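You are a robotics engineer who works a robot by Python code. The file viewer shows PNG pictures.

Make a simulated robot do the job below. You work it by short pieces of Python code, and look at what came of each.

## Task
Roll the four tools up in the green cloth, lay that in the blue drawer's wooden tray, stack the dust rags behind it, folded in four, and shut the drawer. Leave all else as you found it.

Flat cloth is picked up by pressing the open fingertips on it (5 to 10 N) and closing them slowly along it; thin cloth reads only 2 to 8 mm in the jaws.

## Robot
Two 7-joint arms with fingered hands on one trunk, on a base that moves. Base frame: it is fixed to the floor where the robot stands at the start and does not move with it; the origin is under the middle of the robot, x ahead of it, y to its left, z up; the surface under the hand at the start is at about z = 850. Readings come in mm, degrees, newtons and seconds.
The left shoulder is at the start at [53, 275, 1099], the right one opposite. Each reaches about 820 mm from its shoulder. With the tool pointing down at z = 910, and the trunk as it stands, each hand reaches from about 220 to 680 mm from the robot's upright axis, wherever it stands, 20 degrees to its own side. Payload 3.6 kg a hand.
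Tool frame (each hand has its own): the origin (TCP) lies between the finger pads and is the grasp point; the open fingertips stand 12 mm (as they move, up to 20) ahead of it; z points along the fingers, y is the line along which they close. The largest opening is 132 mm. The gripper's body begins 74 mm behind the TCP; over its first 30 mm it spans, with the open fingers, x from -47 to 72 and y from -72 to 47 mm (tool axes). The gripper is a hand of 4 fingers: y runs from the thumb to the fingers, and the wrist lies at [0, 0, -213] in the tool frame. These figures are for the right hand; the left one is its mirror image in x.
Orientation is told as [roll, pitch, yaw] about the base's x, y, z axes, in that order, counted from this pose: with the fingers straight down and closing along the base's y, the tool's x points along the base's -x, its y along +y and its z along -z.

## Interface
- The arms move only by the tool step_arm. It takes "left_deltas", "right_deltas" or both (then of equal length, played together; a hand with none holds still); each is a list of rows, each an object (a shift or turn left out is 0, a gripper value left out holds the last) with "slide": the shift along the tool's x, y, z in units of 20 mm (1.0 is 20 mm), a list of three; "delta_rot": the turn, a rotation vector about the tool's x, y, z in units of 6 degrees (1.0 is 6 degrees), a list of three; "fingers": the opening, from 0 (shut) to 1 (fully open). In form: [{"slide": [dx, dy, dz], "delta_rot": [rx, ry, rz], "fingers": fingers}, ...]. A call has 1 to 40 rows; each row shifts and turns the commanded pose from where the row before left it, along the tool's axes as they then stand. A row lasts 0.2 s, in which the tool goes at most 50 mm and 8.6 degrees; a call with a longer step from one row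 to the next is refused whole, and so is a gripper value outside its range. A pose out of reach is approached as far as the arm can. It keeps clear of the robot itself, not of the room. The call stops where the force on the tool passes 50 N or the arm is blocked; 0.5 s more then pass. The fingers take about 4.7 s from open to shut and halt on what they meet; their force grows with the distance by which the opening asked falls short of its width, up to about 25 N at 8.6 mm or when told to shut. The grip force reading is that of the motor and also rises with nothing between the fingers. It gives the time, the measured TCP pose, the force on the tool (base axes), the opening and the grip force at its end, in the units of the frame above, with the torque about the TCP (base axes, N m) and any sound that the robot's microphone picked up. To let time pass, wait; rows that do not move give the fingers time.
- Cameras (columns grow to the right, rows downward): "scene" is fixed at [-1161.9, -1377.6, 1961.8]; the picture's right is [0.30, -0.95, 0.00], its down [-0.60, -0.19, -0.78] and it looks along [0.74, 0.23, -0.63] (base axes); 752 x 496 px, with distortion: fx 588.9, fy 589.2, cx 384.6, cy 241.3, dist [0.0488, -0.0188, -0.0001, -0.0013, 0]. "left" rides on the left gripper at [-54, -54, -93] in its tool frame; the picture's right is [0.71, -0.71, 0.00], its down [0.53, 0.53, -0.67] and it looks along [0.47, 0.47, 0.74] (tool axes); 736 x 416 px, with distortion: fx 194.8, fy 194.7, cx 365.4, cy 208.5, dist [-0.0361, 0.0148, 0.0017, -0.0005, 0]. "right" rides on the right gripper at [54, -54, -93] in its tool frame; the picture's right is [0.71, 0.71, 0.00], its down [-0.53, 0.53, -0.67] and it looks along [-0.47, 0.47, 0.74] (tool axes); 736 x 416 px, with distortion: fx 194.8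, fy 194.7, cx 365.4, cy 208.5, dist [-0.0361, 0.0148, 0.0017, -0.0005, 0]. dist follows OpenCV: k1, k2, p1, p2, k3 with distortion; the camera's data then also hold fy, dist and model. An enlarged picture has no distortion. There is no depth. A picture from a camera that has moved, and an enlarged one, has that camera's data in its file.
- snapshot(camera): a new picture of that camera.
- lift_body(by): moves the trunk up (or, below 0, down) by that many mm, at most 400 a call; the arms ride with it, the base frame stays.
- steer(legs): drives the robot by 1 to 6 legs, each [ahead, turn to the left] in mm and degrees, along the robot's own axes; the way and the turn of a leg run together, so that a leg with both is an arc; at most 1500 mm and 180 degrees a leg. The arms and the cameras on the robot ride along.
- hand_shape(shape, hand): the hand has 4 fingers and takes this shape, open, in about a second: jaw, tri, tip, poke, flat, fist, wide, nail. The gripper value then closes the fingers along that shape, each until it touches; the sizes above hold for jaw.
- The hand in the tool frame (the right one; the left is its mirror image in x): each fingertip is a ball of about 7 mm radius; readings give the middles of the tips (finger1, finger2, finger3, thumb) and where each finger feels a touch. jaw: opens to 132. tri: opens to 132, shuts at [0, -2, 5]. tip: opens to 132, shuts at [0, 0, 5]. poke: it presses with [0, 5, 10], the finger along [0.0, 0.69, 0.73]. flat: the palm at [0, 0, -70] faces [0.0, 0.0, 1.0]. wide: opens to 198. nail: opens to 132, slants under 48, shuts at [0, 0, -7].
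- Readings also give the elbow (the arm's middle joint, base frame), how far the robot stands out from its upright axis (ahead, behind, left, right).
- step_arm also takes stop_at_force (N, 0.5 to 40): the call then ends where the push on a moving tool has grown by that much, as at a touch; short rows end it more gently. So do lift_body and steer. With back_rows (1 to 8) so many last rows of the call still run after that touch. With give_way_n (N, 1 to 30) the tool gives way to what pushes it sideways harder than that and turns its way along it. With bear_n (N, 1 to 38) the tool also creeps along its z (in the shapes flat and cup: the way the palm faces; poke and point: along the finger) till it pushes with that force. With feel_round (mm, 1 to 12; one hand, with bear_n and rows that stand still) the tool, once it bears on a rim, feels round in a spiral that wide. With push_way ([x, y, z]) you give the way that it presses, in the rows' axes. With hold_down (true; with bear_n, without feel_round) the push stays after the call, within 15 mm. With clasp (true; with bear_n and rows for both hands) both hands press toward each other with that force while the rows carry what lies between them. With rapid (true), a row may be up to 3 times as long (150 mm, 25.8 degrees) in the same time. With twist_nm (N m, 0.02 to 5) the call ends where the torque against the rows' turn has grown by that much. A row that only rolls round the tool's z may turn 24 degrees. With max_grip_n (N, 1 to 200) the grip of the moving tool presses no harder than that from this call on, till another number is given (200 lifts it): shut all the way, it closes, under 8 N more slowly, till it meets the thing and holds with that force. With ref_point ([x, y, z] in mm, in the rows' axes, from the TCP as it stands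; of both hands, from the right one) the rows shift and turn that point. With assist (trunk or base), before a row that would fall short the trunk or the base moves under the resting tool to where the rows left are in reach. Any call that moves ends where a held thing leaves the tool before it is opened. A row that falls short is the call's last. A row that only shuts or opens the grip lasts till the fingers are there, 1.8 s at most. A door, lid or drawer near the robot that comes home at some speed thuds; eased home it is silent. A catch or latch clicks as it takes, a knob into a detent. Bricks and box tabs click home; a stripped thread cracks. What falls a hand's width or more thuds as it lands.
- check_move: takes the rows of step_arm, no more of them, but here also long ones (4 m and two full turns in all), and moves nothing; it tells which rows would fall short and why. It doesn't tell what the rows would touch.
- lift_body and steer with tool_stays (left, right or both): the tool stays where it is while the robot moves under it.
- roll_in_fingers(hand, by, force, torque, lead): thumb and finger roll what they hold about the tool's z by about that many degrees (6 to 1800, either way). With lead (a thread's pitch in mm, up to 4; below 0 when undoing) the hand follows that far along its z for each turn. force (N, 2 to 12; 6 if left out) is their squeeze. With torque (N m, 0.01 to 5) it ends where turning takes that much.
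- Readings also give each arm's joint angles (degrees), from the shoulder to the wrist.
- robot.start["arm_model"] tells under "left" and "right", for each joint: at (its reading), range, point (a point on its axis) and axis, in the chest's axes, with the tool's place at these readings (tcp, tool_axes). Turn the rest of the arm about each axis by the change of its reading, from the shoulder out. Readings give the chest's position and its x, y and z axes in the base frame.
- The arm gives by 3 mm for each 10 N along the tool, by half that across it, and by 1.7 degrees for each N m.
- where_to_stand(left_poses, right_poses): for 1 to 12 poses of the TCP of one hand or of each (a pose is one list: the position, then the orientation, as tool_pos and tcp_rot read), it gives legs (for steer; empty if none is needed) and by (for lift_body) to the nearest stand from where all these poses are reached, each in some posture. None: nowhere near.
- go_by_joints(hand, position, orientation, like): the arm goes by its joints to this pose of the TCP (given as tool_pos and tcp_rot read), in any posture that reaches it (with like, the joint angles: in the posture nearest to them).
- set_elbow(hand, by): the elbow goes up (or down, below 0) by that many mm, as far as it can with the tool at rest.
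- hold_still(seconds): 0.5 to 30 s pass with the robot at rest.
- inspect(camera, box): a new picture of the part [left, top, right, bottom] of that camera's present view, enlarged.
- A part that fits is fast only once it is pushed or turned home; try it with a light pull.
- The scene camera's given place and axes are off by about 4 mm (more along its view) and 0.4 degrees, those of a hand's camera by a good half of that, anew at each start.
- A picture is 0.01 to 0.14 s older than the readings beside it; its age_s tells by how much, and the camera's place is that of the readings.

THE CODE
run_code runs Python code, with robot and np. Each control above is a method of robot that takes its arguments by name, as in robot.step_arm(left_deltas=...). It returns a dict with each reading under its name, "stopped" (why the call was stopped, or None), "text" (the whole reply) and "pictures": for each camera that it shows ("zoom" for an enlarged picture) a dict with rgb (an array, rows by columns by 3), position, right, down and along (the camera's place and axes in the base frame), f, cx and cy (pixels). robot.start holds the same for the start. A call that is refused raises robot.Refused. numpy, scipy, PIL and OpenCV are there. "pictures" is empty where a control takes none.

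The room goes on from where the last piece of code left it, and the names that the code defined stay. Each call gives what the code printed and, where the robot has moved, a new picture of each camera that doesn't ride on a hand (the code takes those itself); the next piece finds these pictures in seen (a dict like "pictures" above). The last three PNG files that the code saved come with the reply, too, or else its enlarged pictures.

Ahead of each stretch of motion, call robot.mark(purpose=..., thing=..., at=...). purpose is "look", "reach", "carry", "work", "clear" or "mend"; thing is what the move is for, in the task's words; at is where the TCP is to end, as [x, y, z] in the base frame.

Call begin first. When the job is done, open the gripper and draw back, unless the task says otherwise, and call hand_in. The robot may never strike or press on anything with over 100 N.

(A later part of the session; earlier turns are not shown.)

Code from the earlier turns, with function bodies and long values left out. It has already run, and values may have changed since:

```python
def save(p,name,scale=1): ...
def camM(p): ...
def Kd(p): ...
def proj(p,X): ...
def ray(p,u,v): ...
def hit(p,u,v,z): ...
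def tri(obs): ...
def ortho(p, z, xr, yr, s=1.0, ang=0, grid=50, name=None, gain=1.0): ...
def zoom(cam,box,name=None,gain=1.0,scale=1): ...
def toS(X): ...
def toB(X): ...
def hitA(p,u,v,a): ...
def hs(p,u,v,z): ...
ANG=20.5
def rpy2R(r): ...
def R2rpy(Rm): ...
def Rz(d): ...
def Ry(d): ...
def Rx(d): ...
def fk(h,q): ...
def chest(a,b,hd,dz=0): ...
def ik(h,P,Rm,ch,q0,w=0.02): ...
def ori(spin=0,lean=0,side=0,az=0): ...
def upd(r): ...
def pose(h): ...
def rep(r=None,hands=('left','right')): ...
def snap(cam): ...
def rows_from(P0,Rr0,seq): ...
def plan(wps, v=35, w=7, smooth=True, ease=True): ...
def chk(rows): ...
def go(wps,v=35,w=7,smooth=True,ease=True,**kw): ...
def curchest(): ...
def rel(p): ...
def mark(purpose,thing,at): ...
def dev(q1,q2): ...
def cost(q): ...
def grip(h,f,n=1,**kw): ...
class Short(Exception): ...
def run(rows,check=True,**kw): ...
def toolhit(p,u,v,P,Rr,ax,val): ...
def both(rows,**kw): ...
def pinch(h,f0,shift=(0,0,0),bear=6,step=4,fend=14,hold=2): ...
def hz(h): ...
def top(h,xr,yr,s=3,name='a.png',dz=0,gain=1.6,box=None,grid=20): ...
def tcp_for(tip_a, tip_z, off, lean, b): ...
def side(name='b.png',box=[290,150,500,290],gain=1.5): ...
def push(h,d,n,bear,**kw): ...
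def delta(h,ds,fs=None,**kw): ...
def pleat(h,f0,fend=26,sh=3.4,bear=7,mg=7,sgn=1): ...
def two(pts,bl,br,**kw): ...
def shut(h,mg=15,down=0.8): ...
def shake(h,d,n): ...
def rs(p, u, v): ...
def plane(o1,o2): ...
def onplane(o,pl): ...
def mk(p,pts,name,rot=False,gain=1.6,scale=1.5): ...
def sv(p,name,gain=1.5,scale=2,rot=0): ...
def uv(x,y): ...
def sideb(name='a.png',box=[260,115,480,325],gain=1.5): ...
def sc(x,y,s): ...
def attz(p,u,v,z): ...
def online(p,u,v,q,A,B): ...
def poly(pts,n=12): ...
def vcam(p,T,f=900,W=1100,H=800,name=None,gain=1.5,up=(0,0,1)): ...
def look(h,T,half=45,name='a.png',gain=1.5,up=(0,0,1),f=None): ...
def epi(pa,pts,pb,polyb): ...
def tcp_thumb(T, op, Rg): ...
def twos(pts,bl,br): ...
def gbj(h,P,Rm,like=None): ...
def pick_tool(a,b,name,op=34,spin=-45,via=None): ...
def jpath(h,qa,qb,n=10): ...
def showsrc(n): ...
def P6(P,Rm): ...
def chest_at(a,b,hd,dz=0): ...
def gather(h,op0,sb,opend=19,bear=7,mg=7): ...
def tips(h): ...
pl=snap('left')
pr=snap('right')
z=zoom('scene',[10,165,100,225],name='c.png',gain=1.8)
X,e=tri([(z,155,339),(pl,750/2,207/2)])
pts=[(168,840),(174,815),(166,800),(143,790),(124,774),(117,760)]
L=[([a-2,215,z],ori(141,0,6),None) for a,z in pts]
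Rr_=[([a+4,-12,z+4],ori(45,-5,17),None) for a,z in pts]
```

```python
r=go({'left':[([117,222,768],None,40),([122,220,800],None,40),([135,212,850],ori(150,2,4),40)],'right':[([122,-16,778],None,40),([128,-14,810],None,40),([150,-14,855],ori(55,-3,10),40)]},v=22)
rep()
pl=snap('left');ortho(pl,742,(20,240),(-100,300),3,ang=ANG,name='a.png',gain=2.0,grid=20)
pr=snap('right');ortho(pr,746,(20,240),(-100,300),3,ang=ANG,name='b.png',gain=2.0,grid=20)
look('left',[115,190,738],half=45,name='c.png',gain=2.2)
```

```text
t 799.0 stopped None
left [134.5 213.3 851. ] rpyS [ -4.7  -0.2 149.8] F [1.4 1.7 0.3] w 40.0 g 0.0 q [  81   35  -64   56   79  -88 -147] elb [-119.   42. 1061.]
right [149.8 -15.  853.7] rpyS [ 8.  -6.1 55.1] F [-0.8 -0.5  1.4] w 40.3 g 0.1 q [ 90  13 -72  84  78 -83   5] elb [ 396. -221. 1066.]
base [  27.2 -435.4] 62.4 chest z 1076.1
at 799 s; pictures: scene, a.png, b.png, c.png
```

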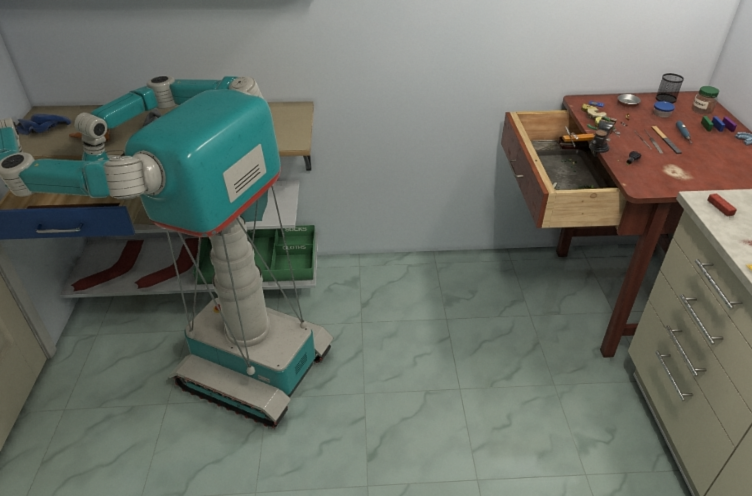

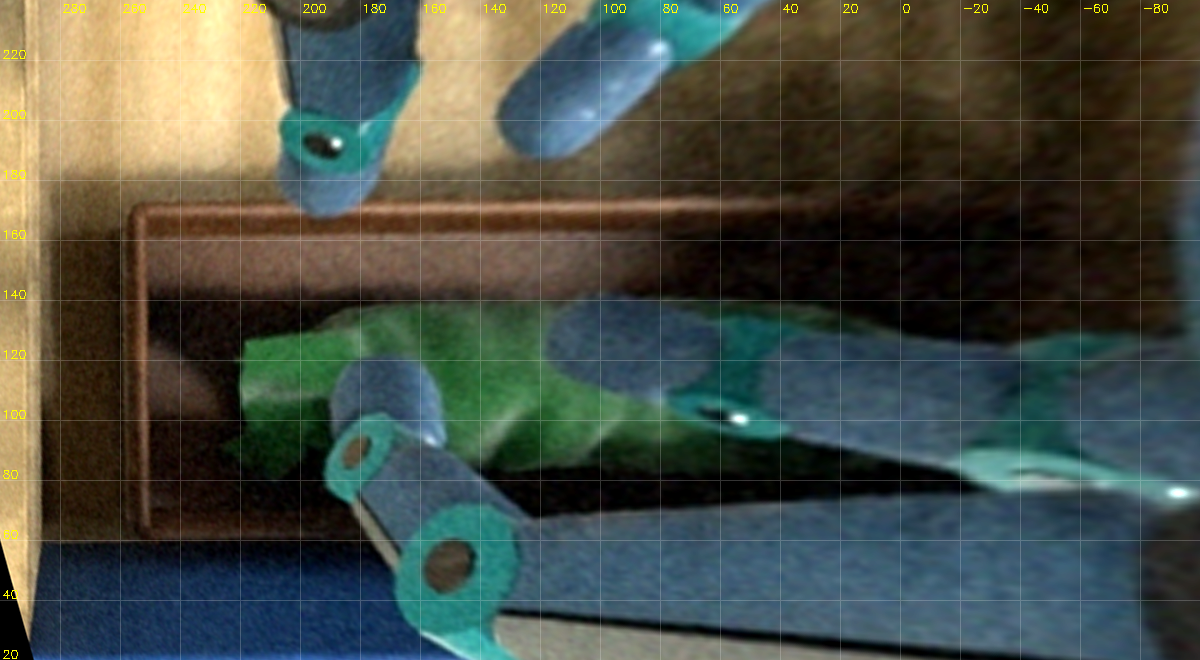

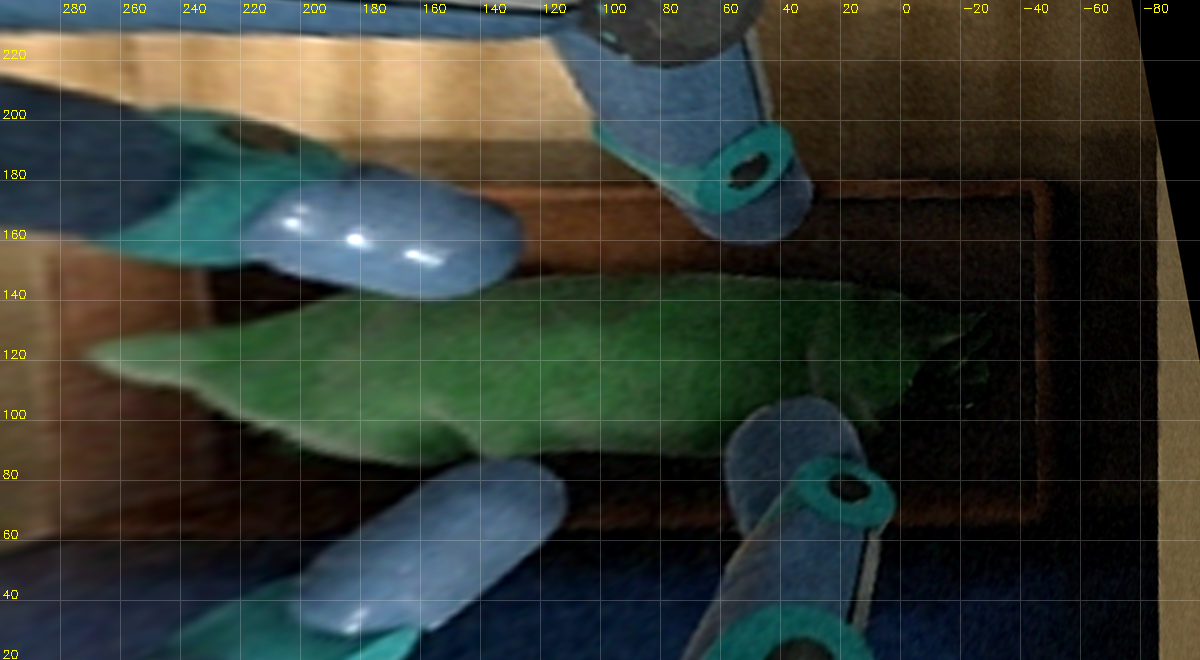

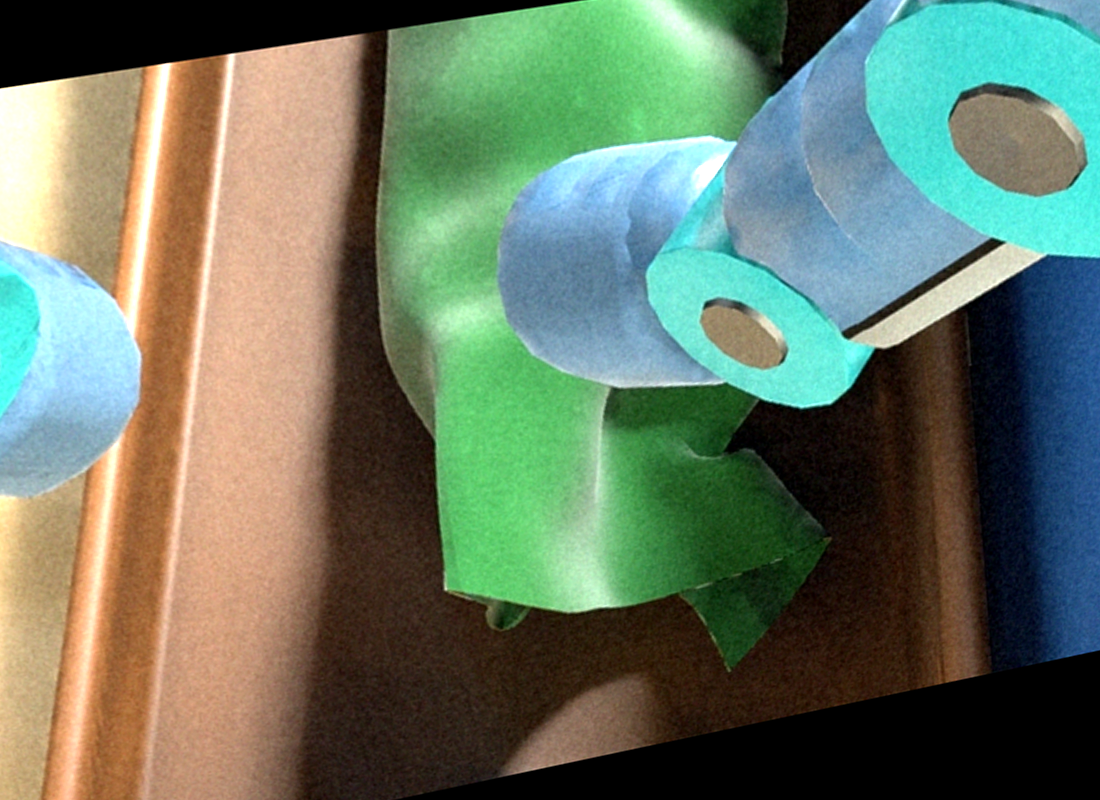

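```python
look('right',[118,0,738],half=28,name='a.png',gain=3.5)
look('right',[118,90,745],half=40,name='b.png',gain=2.2)
look('left',[112,130,740],half=40,name='c.png',gain=2.4)
```

```text
at 799 s; pictures: a.png, b.png, c.png
```

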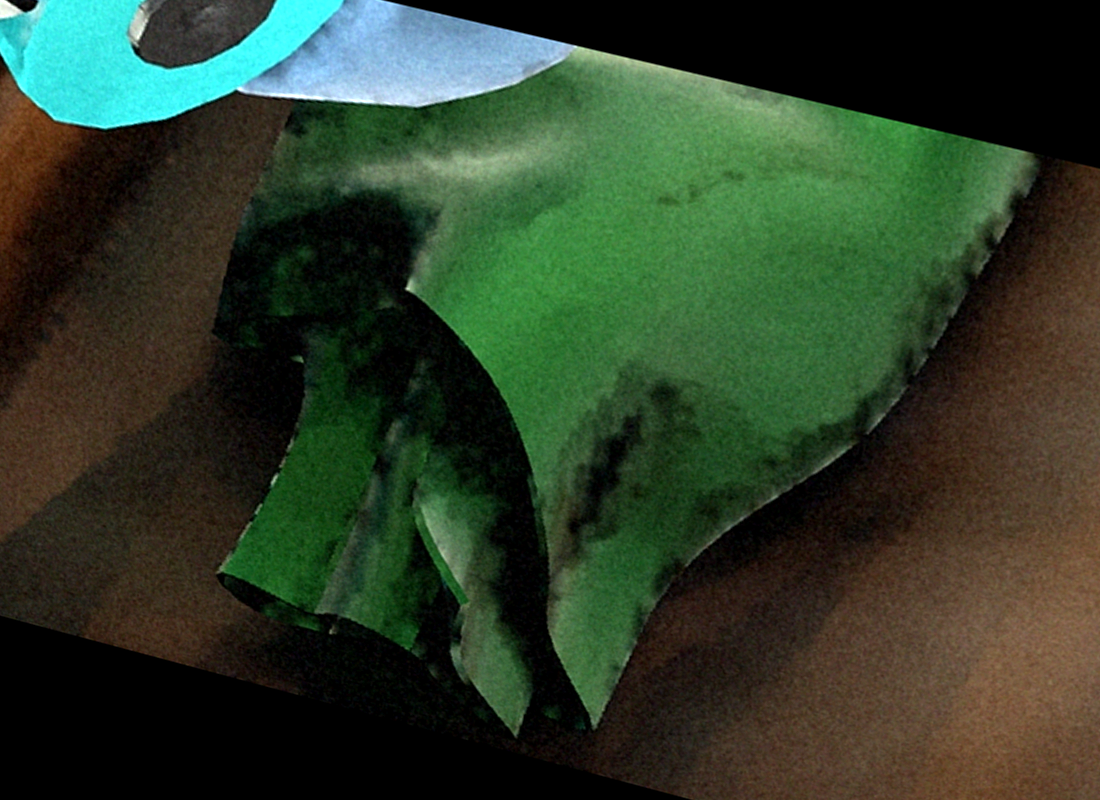

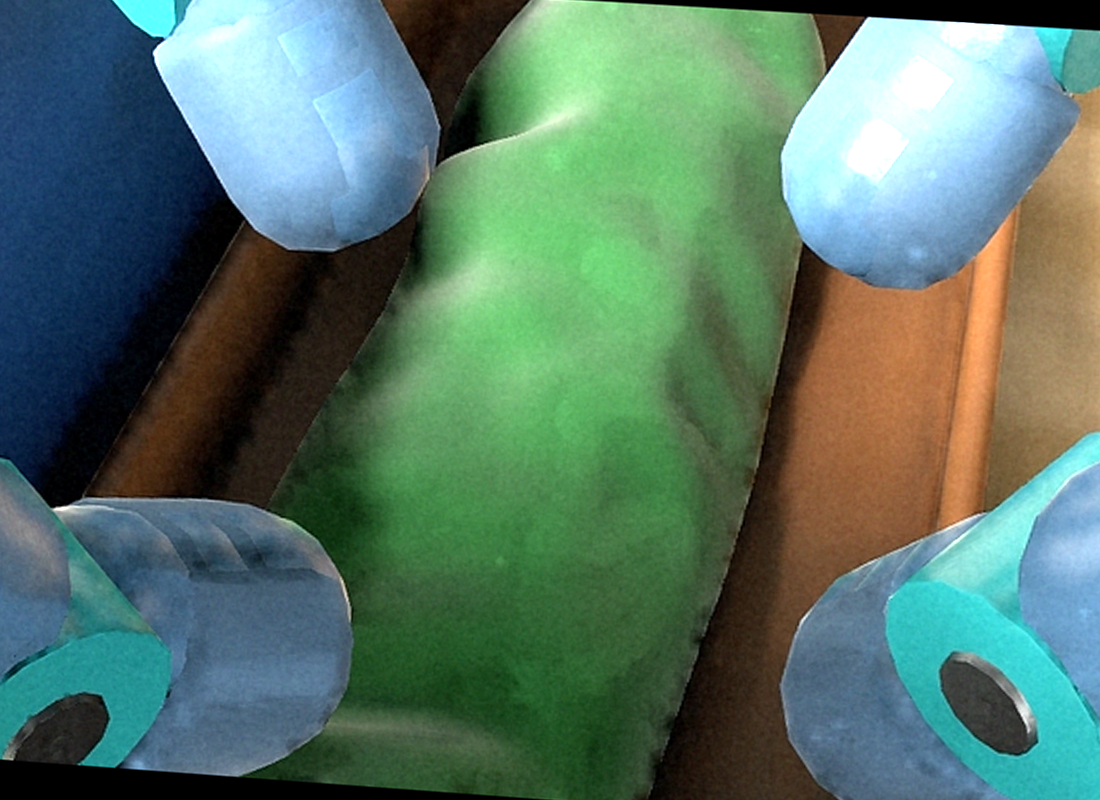

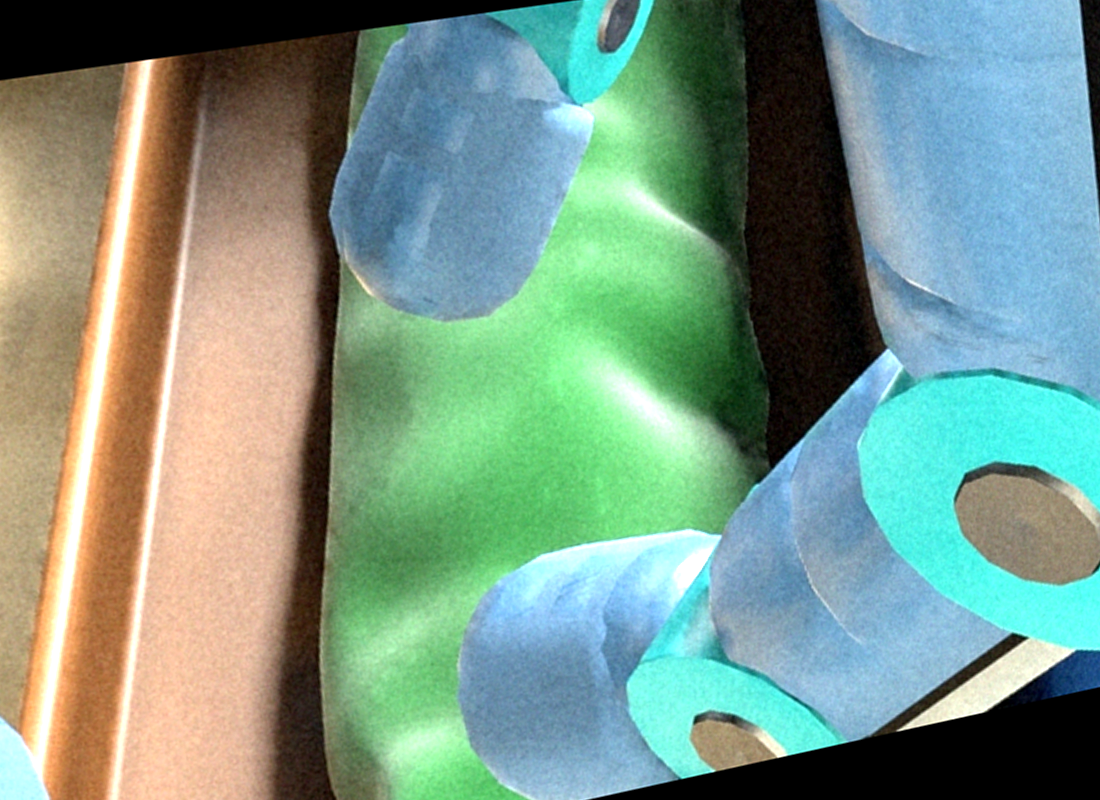

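```python
mark('clear','green cloth roll',[120,20,980])
r=go({'left':[([110,185,910],ori(185,2,2),46),([40,90,1000],ori(235,0,0),46)],'right':[([185,-40,915],ori(58,-2,6),46),([270,-110,1000],ori(62,0,0),46)]},v=35,w=8)
rep()
pr=snap('right');ortho(pr,865,(340,760),(-260,460),2,ang=ANG,name='a.png',gain=1.5,grid=50)
pl=snap('left');ortho(pl,865,(340,760),(-260,460),2,ang=ANG,name='b.png',gain=1.5,grid=50)
z=zoom('scene',[0,95,160,160],name='c.png',gain=1.5)
```

```text
t 801.9 stopped None
left [ 41.   89.6 999.8] rpyS [  -0.1    0.2 -125. ] F [1.1 1.6 0.5] w 45.7 g 0.0 q [  90   61  -62   99  101 -102  -38] elb [-239.   44. 1151.]
right [ 270.1 -111.1 1000.2] rpyS [ 0.2 -0.1 62.2] F [-0.4 -0.4  0.7] w 45.4 g 0.1 q [ 99  39 -63 102 103 -99  -3] elb [ 497. -283. 1161.]
base [  27.2 -435.4] 62.4 chest z 1075.7
at 802 s; pictures: scene, a.png, b.png, c.png
```

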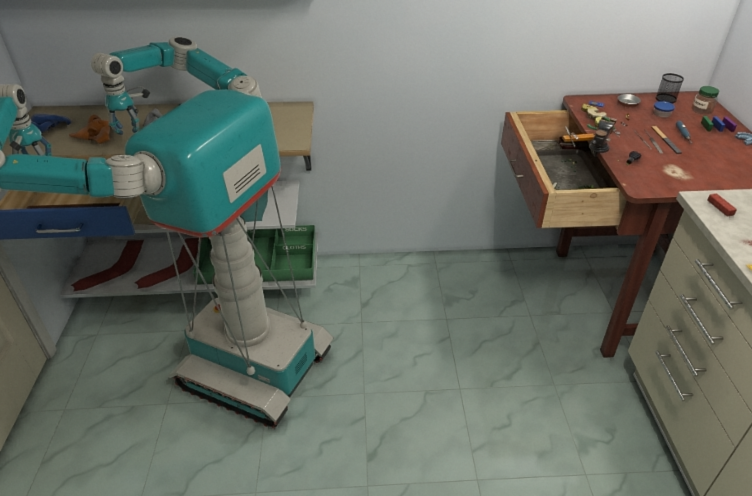

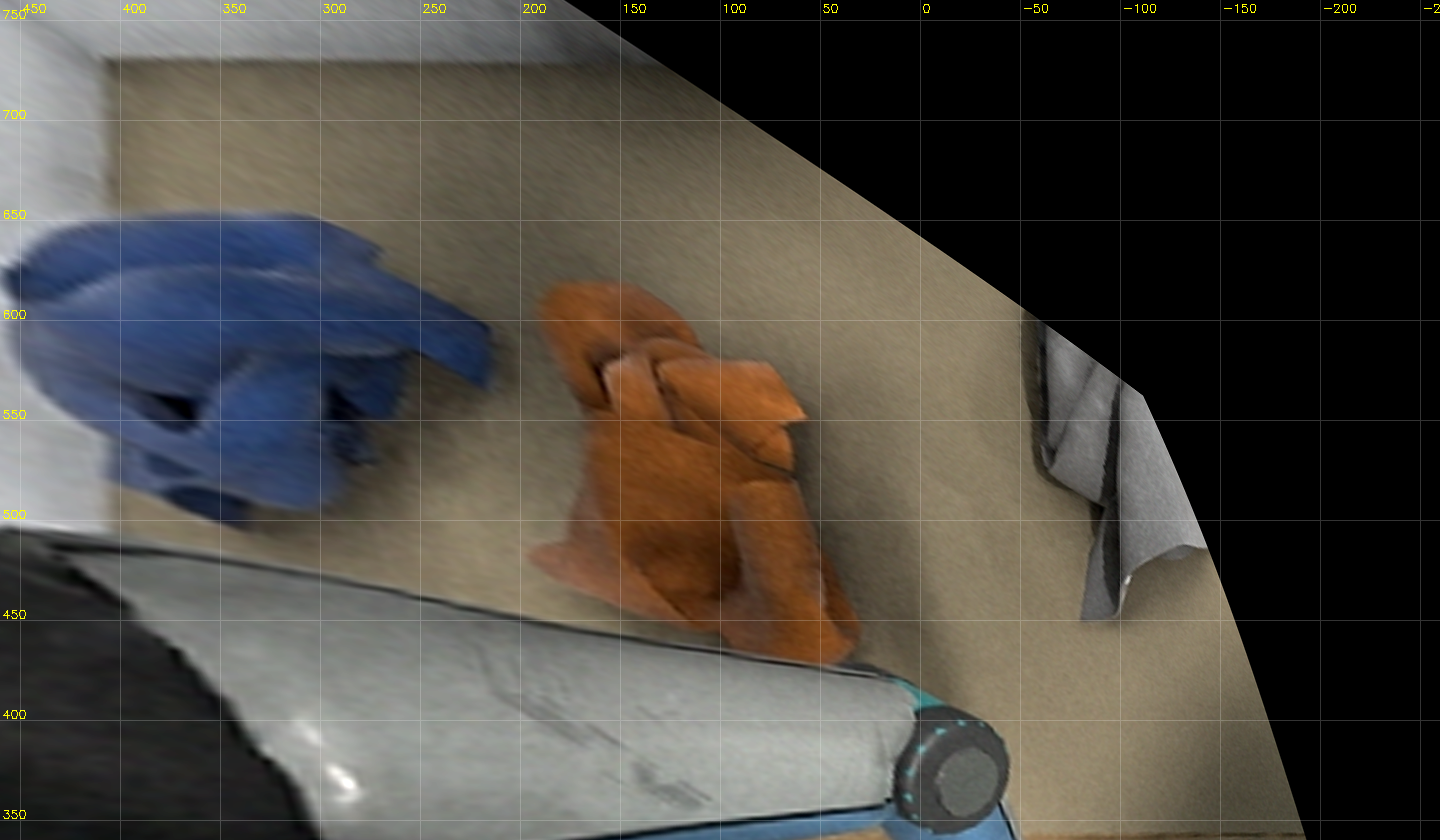

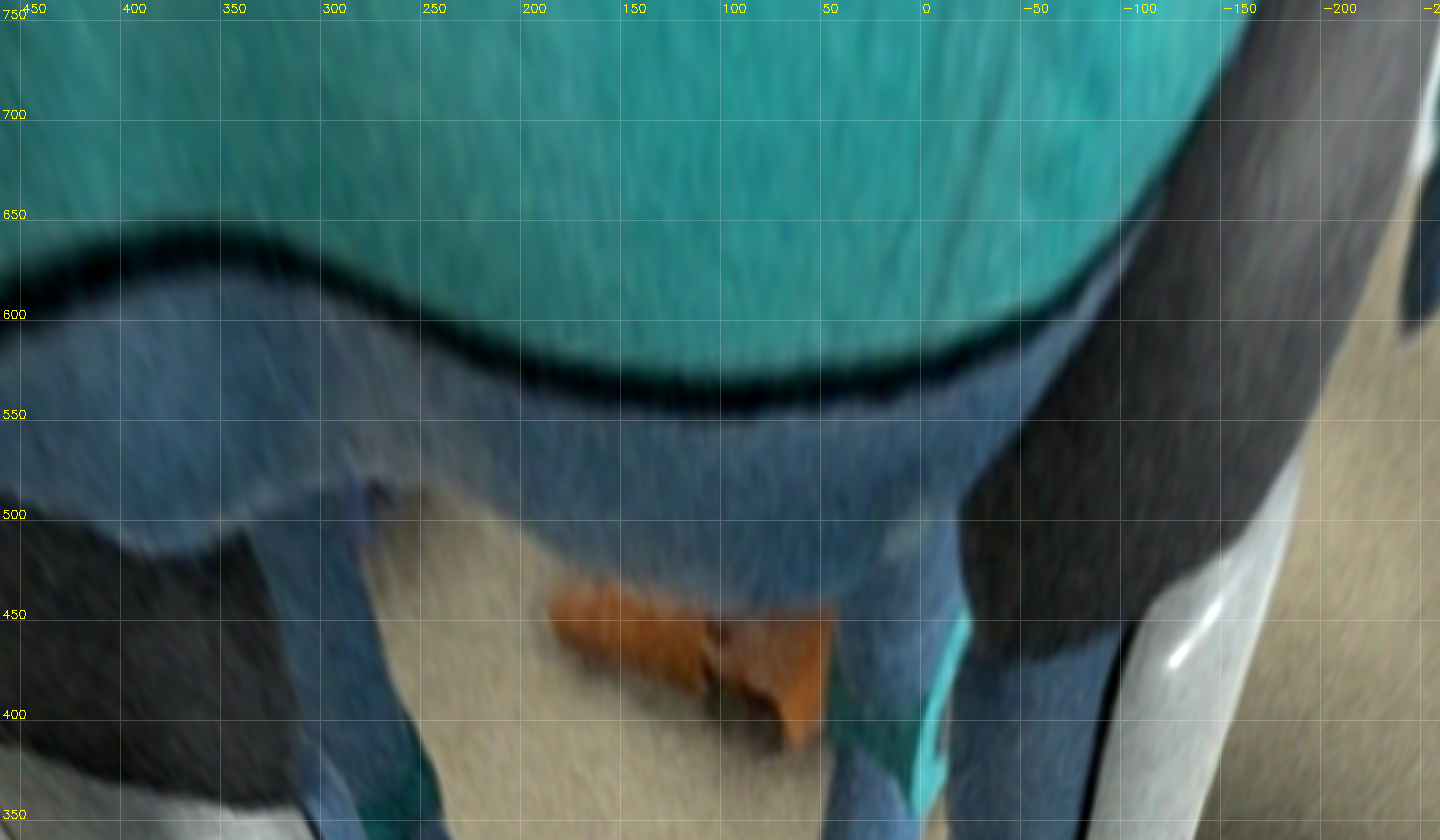

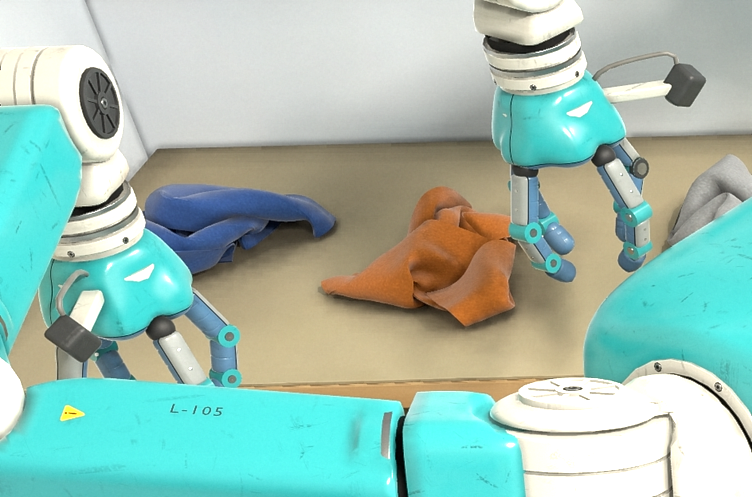

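```python
V={}
V['or1']=look('right',[505,110,865],half=42,name='a.png',gain=1.6)
V['bl1']=look('right',[560,310,865],half=32,name='b.png',gain=1.8)
V['sc1']=zoom('scene',[8,104,128,150],name='c.png',gain=1.5)
```

```text
at 802 s; pictures: a.png, b.png, c.png
```

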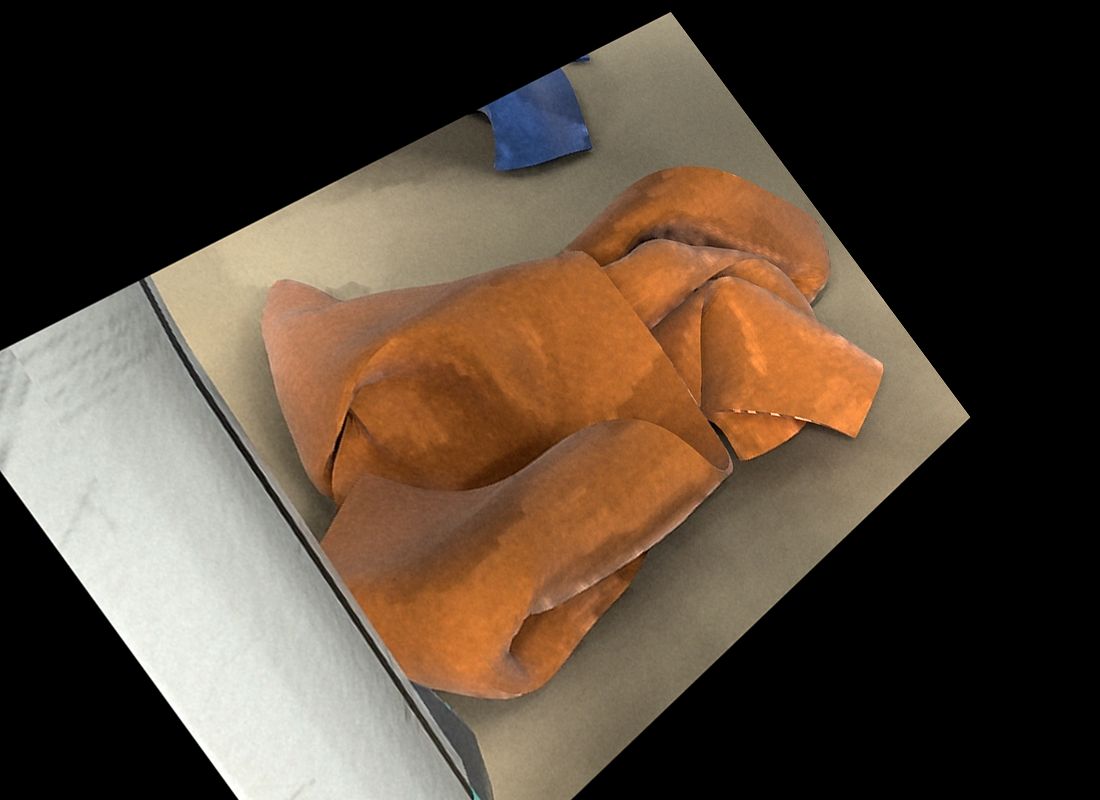

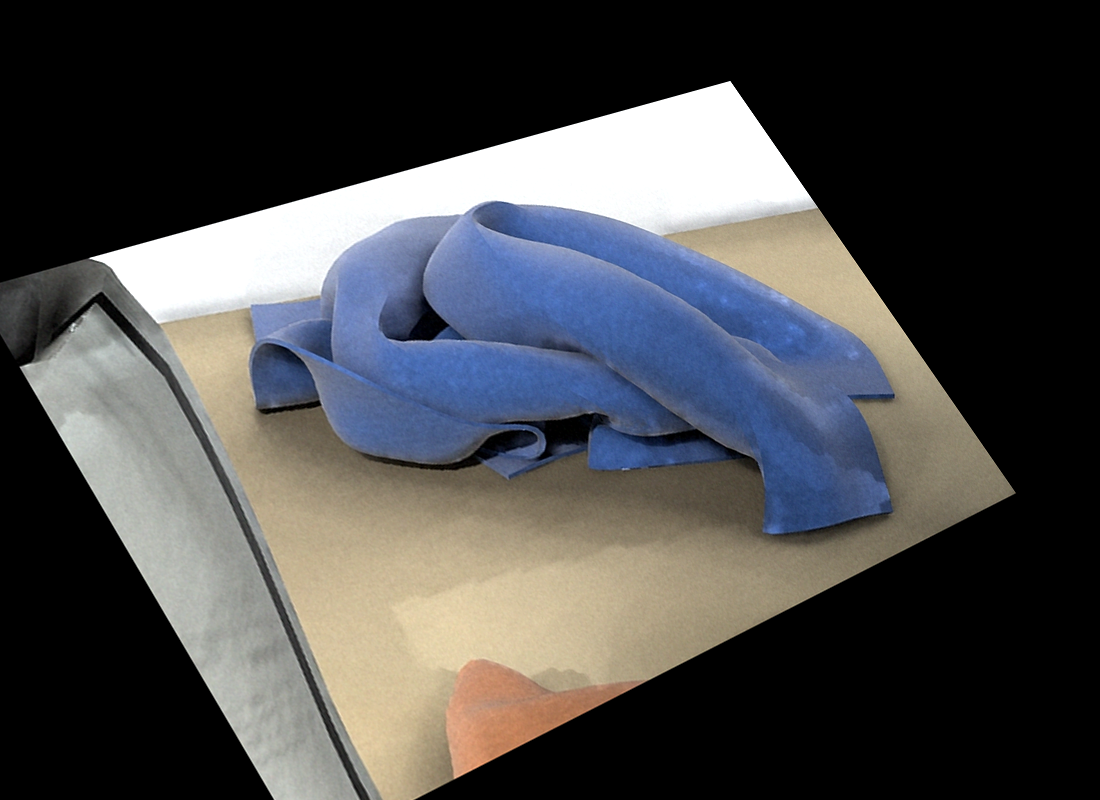

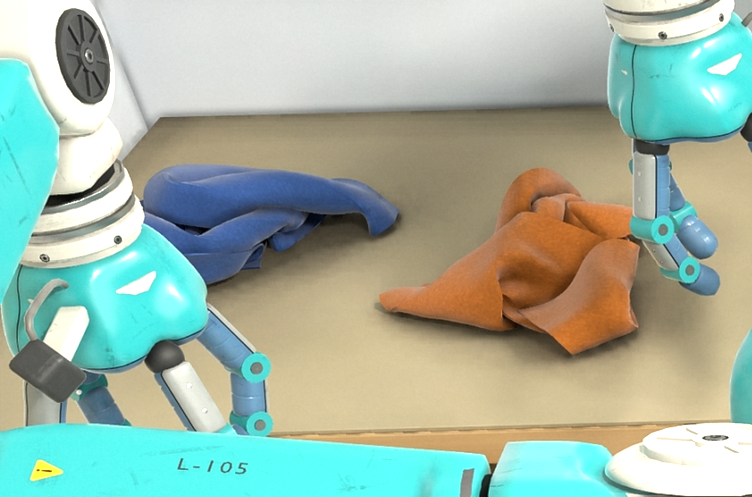

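```python
mark('reach','dust rags',[480,-150,1000])
r=upd(robot.steer(legs=[[-30,0],[0,-61]]))
rep()
```

```text
t 806.1 stopped None
left [ 482.2 -169.1 1000. ] rpyS [ -0.1   0.2 173.6] F [ 2.1 -0.6  0.3] w 45.7 g 0.1 q [  90   60  -62   99  101 -102  -38] elb [ 309.   54. 1151.]
right [ 416. -466. 1000.] rpyS [ 0.2 -0.1  0.8] F [-0.4  0.5  1. ] w 45.4 g 0.0 q [ 99  39 -63 103 103 -99  -3] elb [ 375. -749. 1161.]
base [  14.4 -408.3] 1.2 chest z 1075.5
at 806 s; pictures: scene
```

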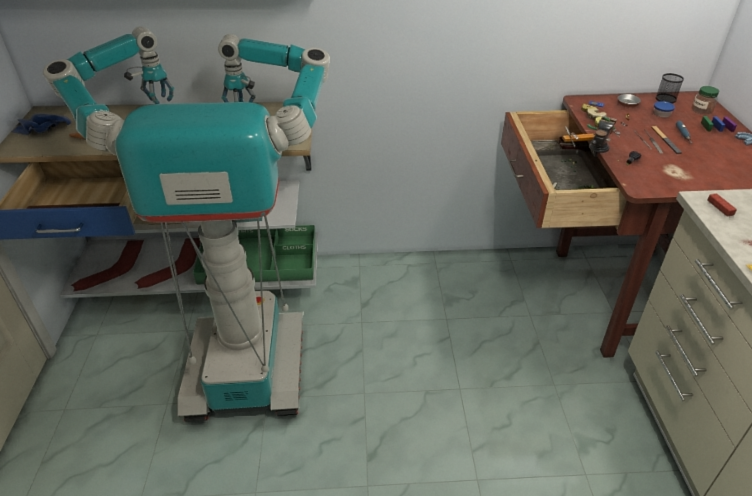

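```python
pl=snap('left');ortho(pl,862,(330,760),(-400,100),2,ang=ANG,name='a.png',gain=1.5,grid=50)
V['gr1']=look('left',[550,-110,865],half=60,name='b.png',gain=1.6,up=(1,0,0.3))
V['gr2']=look('right',[550,-110,865],half=30,name='c.png',gain=1.6)
```

```text
at 806 s; pictures: a.png, b.png, c.png
```

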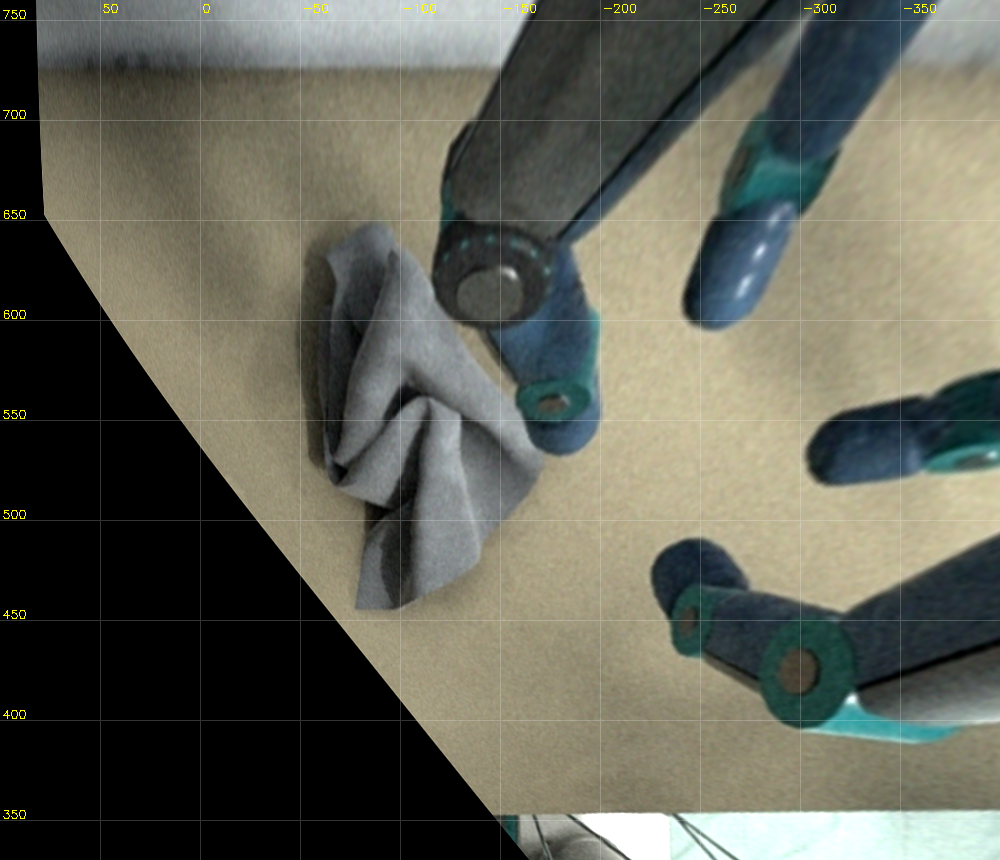

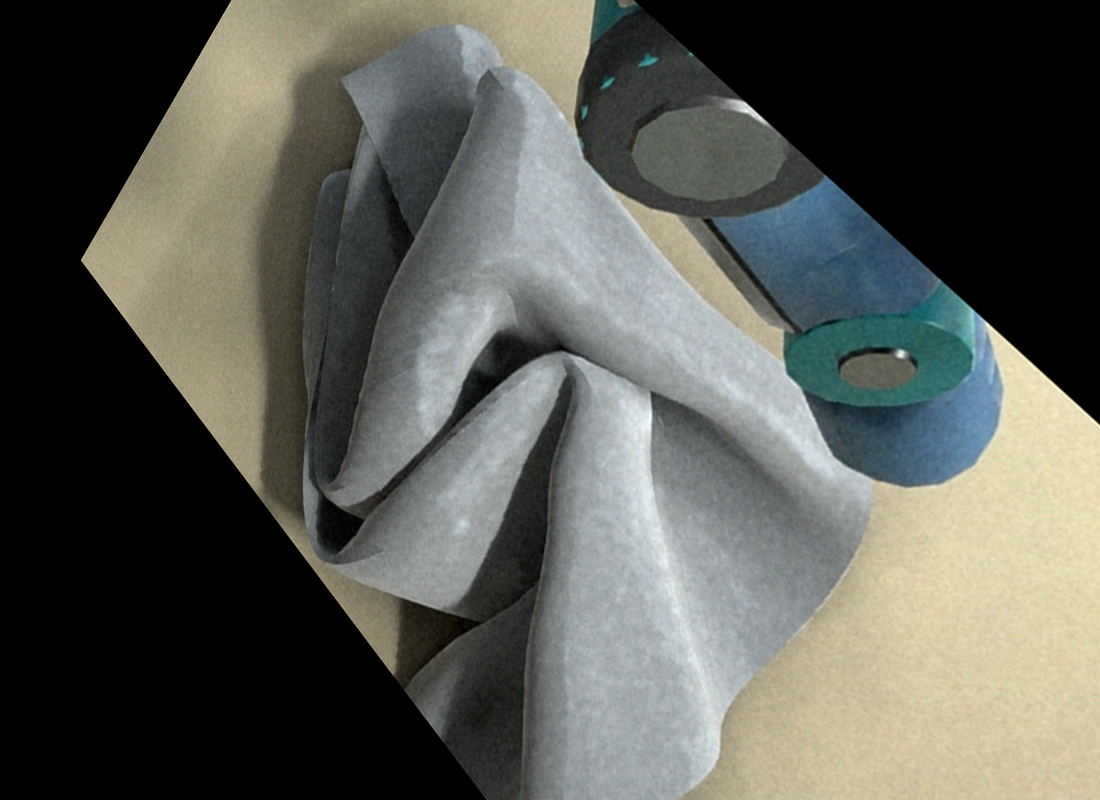

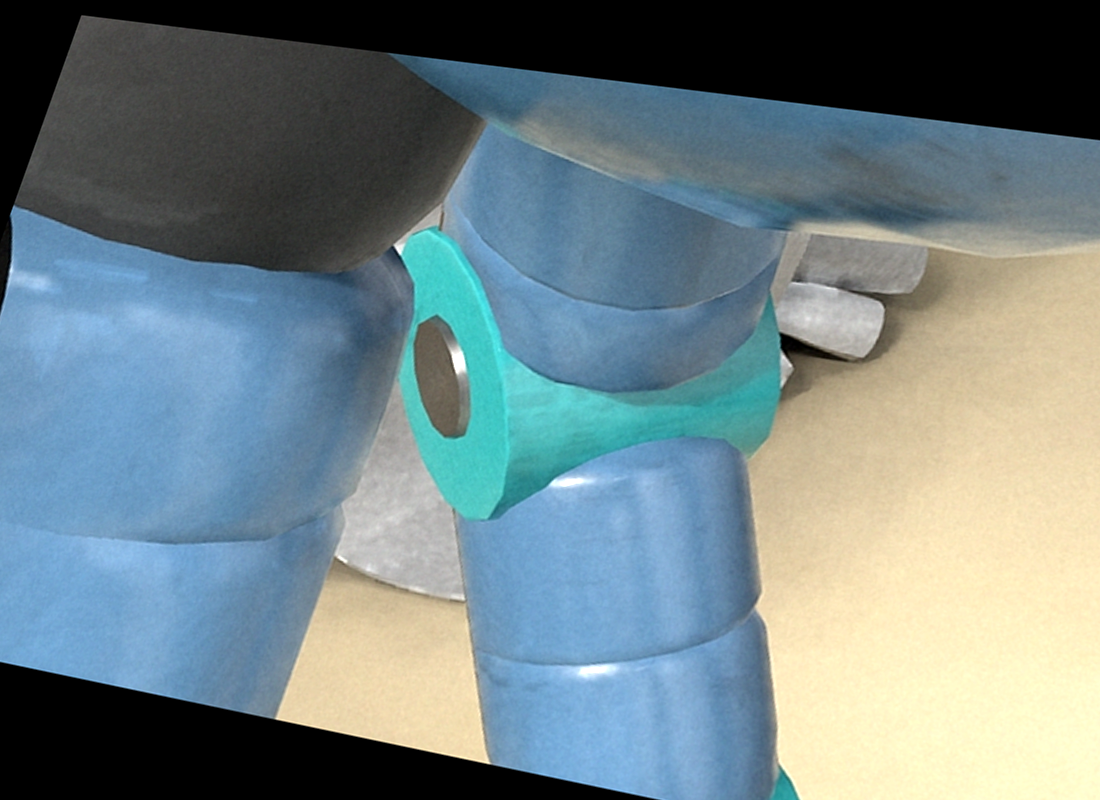

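```python
mark('reach','grey dust rag',[478,-90,895])
upd(robot.hand_shape(shape='tip',hand='left'));upd(robot.hand_shape(shape='tip',hand='right'))
r=go({'left':[([478,-130,965],ori(222,0,0),40),([476,-92,915],ori(265,0,0),40)],'right':[([425,-470,1000],ori(-20,0,0),44),([435,-480,1000],ori(-45,0,0),44)]},v=25,w=8)
r=grip('left',40,3)
rep()
top('left',(400,660),(-220,0),s=4,name='a.png',dz=4,gain=1.6)
V['g3']=look('left',[475,-95,855],half=45,name='b.png',gain=1.6)
V['g4']=look('right',[500,-110,860],half=22,name='c.png',gain=1.5)
```

```text
t 811.9 stopped None
left [476.2 -92.4 915.1] rpyS [  0.    0.1 -95.2] F [ 1.8 -0.5  0.5] w 40.3 g 0.0 q [ 80  71 -68 104  96 -90  44] elb [ 265.  106. 1127.]
right [ 435.1 -480.3  999.7] rpyS [  0.1   0.  -45. ] F [-0.4  0.5  0.9] w 42.5 g 0.1 q [100  42 -66 100 104 -98  38] elb [ 370. -760. 1169.]
base [  14.4 -408.3] 1.2 chest z 1075.8
at 812 s; pictures: scene, a.png, b.png, c.png
```

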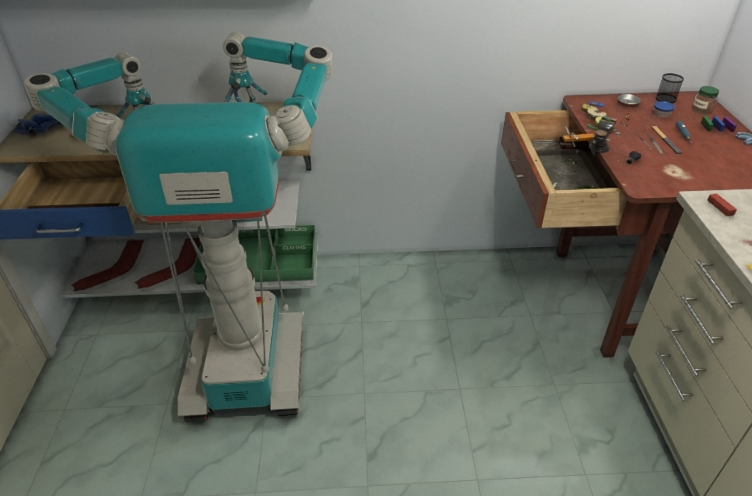

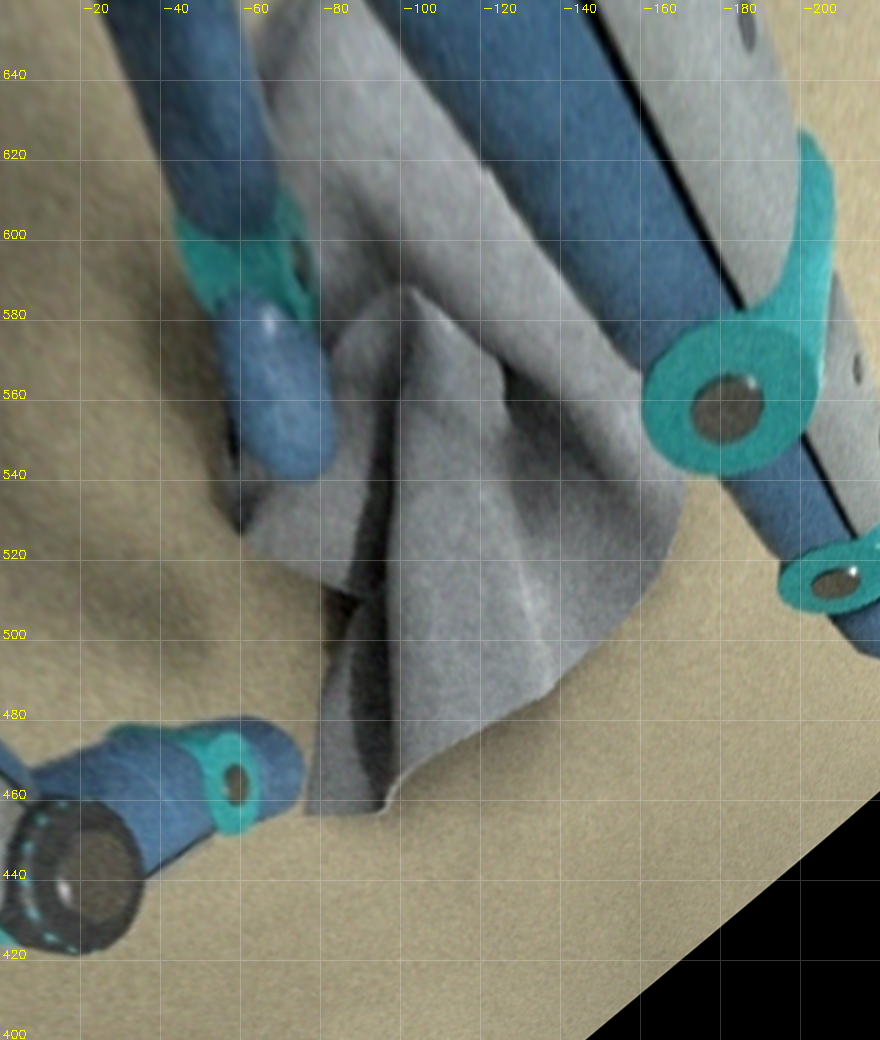

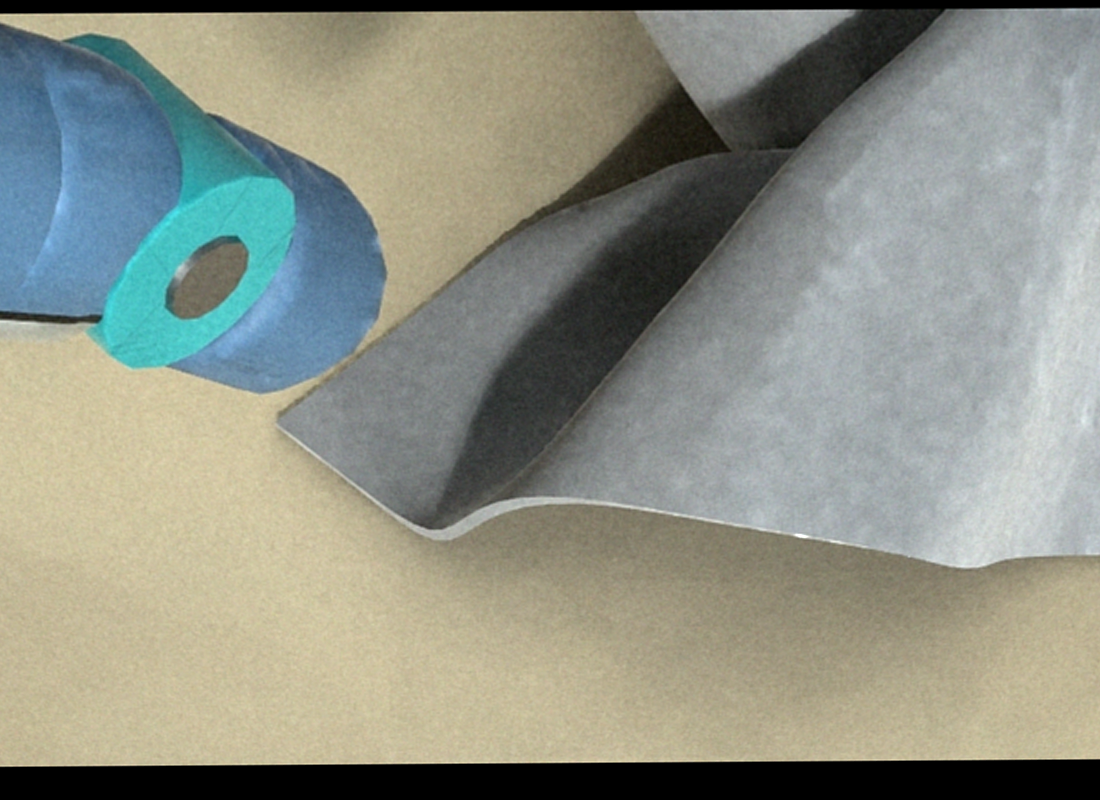

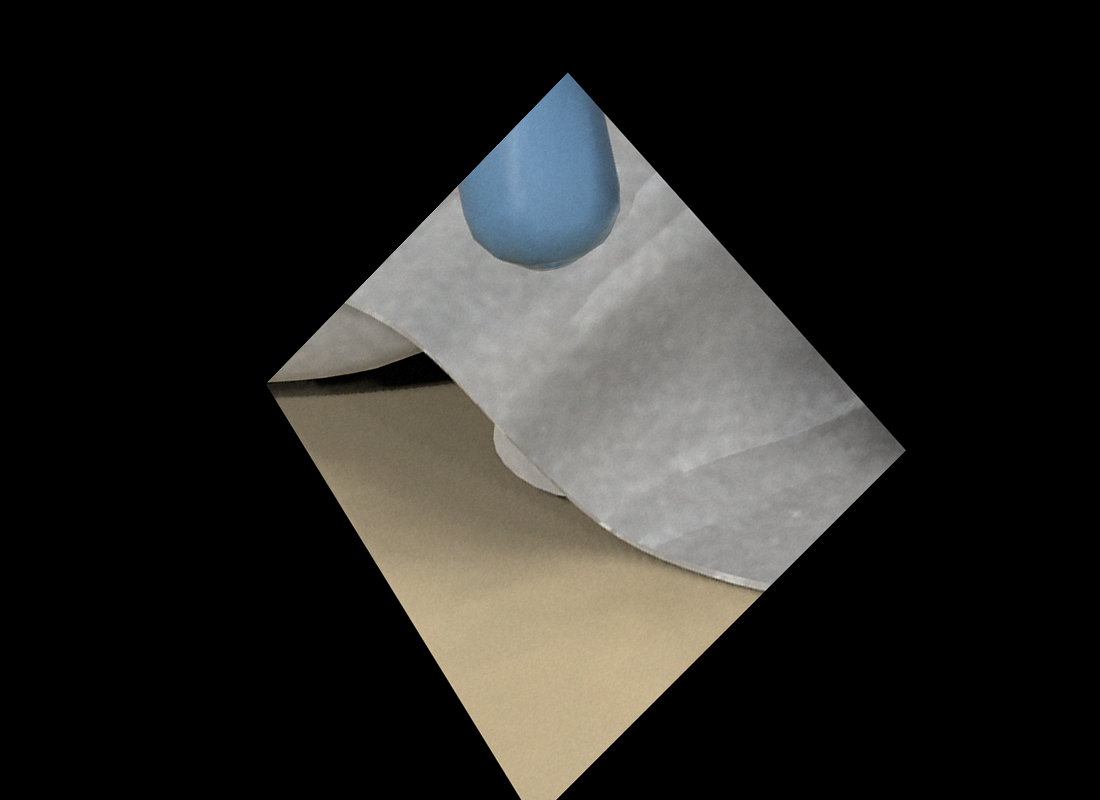

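```python
def pinch(h,op,sh=2.0,bear=5,fend=18,mg=15,touch=True):
    if touch:
        r=delta(h,[[0,0,-3]]*4,stop_at_force=2.5);print('touch z',pose(h)[0][2].round(1),r.get(h+'_touch'))
    r=pleat(h,op,fend=fend,sh=sh,bear=bear);print('pleat',toS(pose(h)[0]).round(1),toS(r[h+'_force']).round(1),r.get(h+'_touch'))
    r=shut(h,mg=mg);print(toS(pose(h)[0]).round(1),toS(r[h+'_force']).round(1),r.get(h+'_touch'));return r
mark('reach','grey dust rag corner',[472,-87,861])
r=go({'left':[([472,-87,890],None,34),([472,-87,869],None,34)]},v=14)
look('left',[472,-87,853],half=40,name='a.png',gain=1.6)
r=pinch('left',34)
look('left',[478,-87,856],half=40,name='b.png',gain=1.6)
```

```text
touch z 861.3 None
pleat [479.1 -87.4 857.1] [ 1.3 -0.2  1.2] [None, None, None, [1.5, -11.6, 9.9]]
left shut gap 12.8 w 14.0 g 14.8 None
[479.2 -87.6 857.5] [1.7 0.1 2.4] None
at 819 s; pictures: scene, a.png, b.png
```

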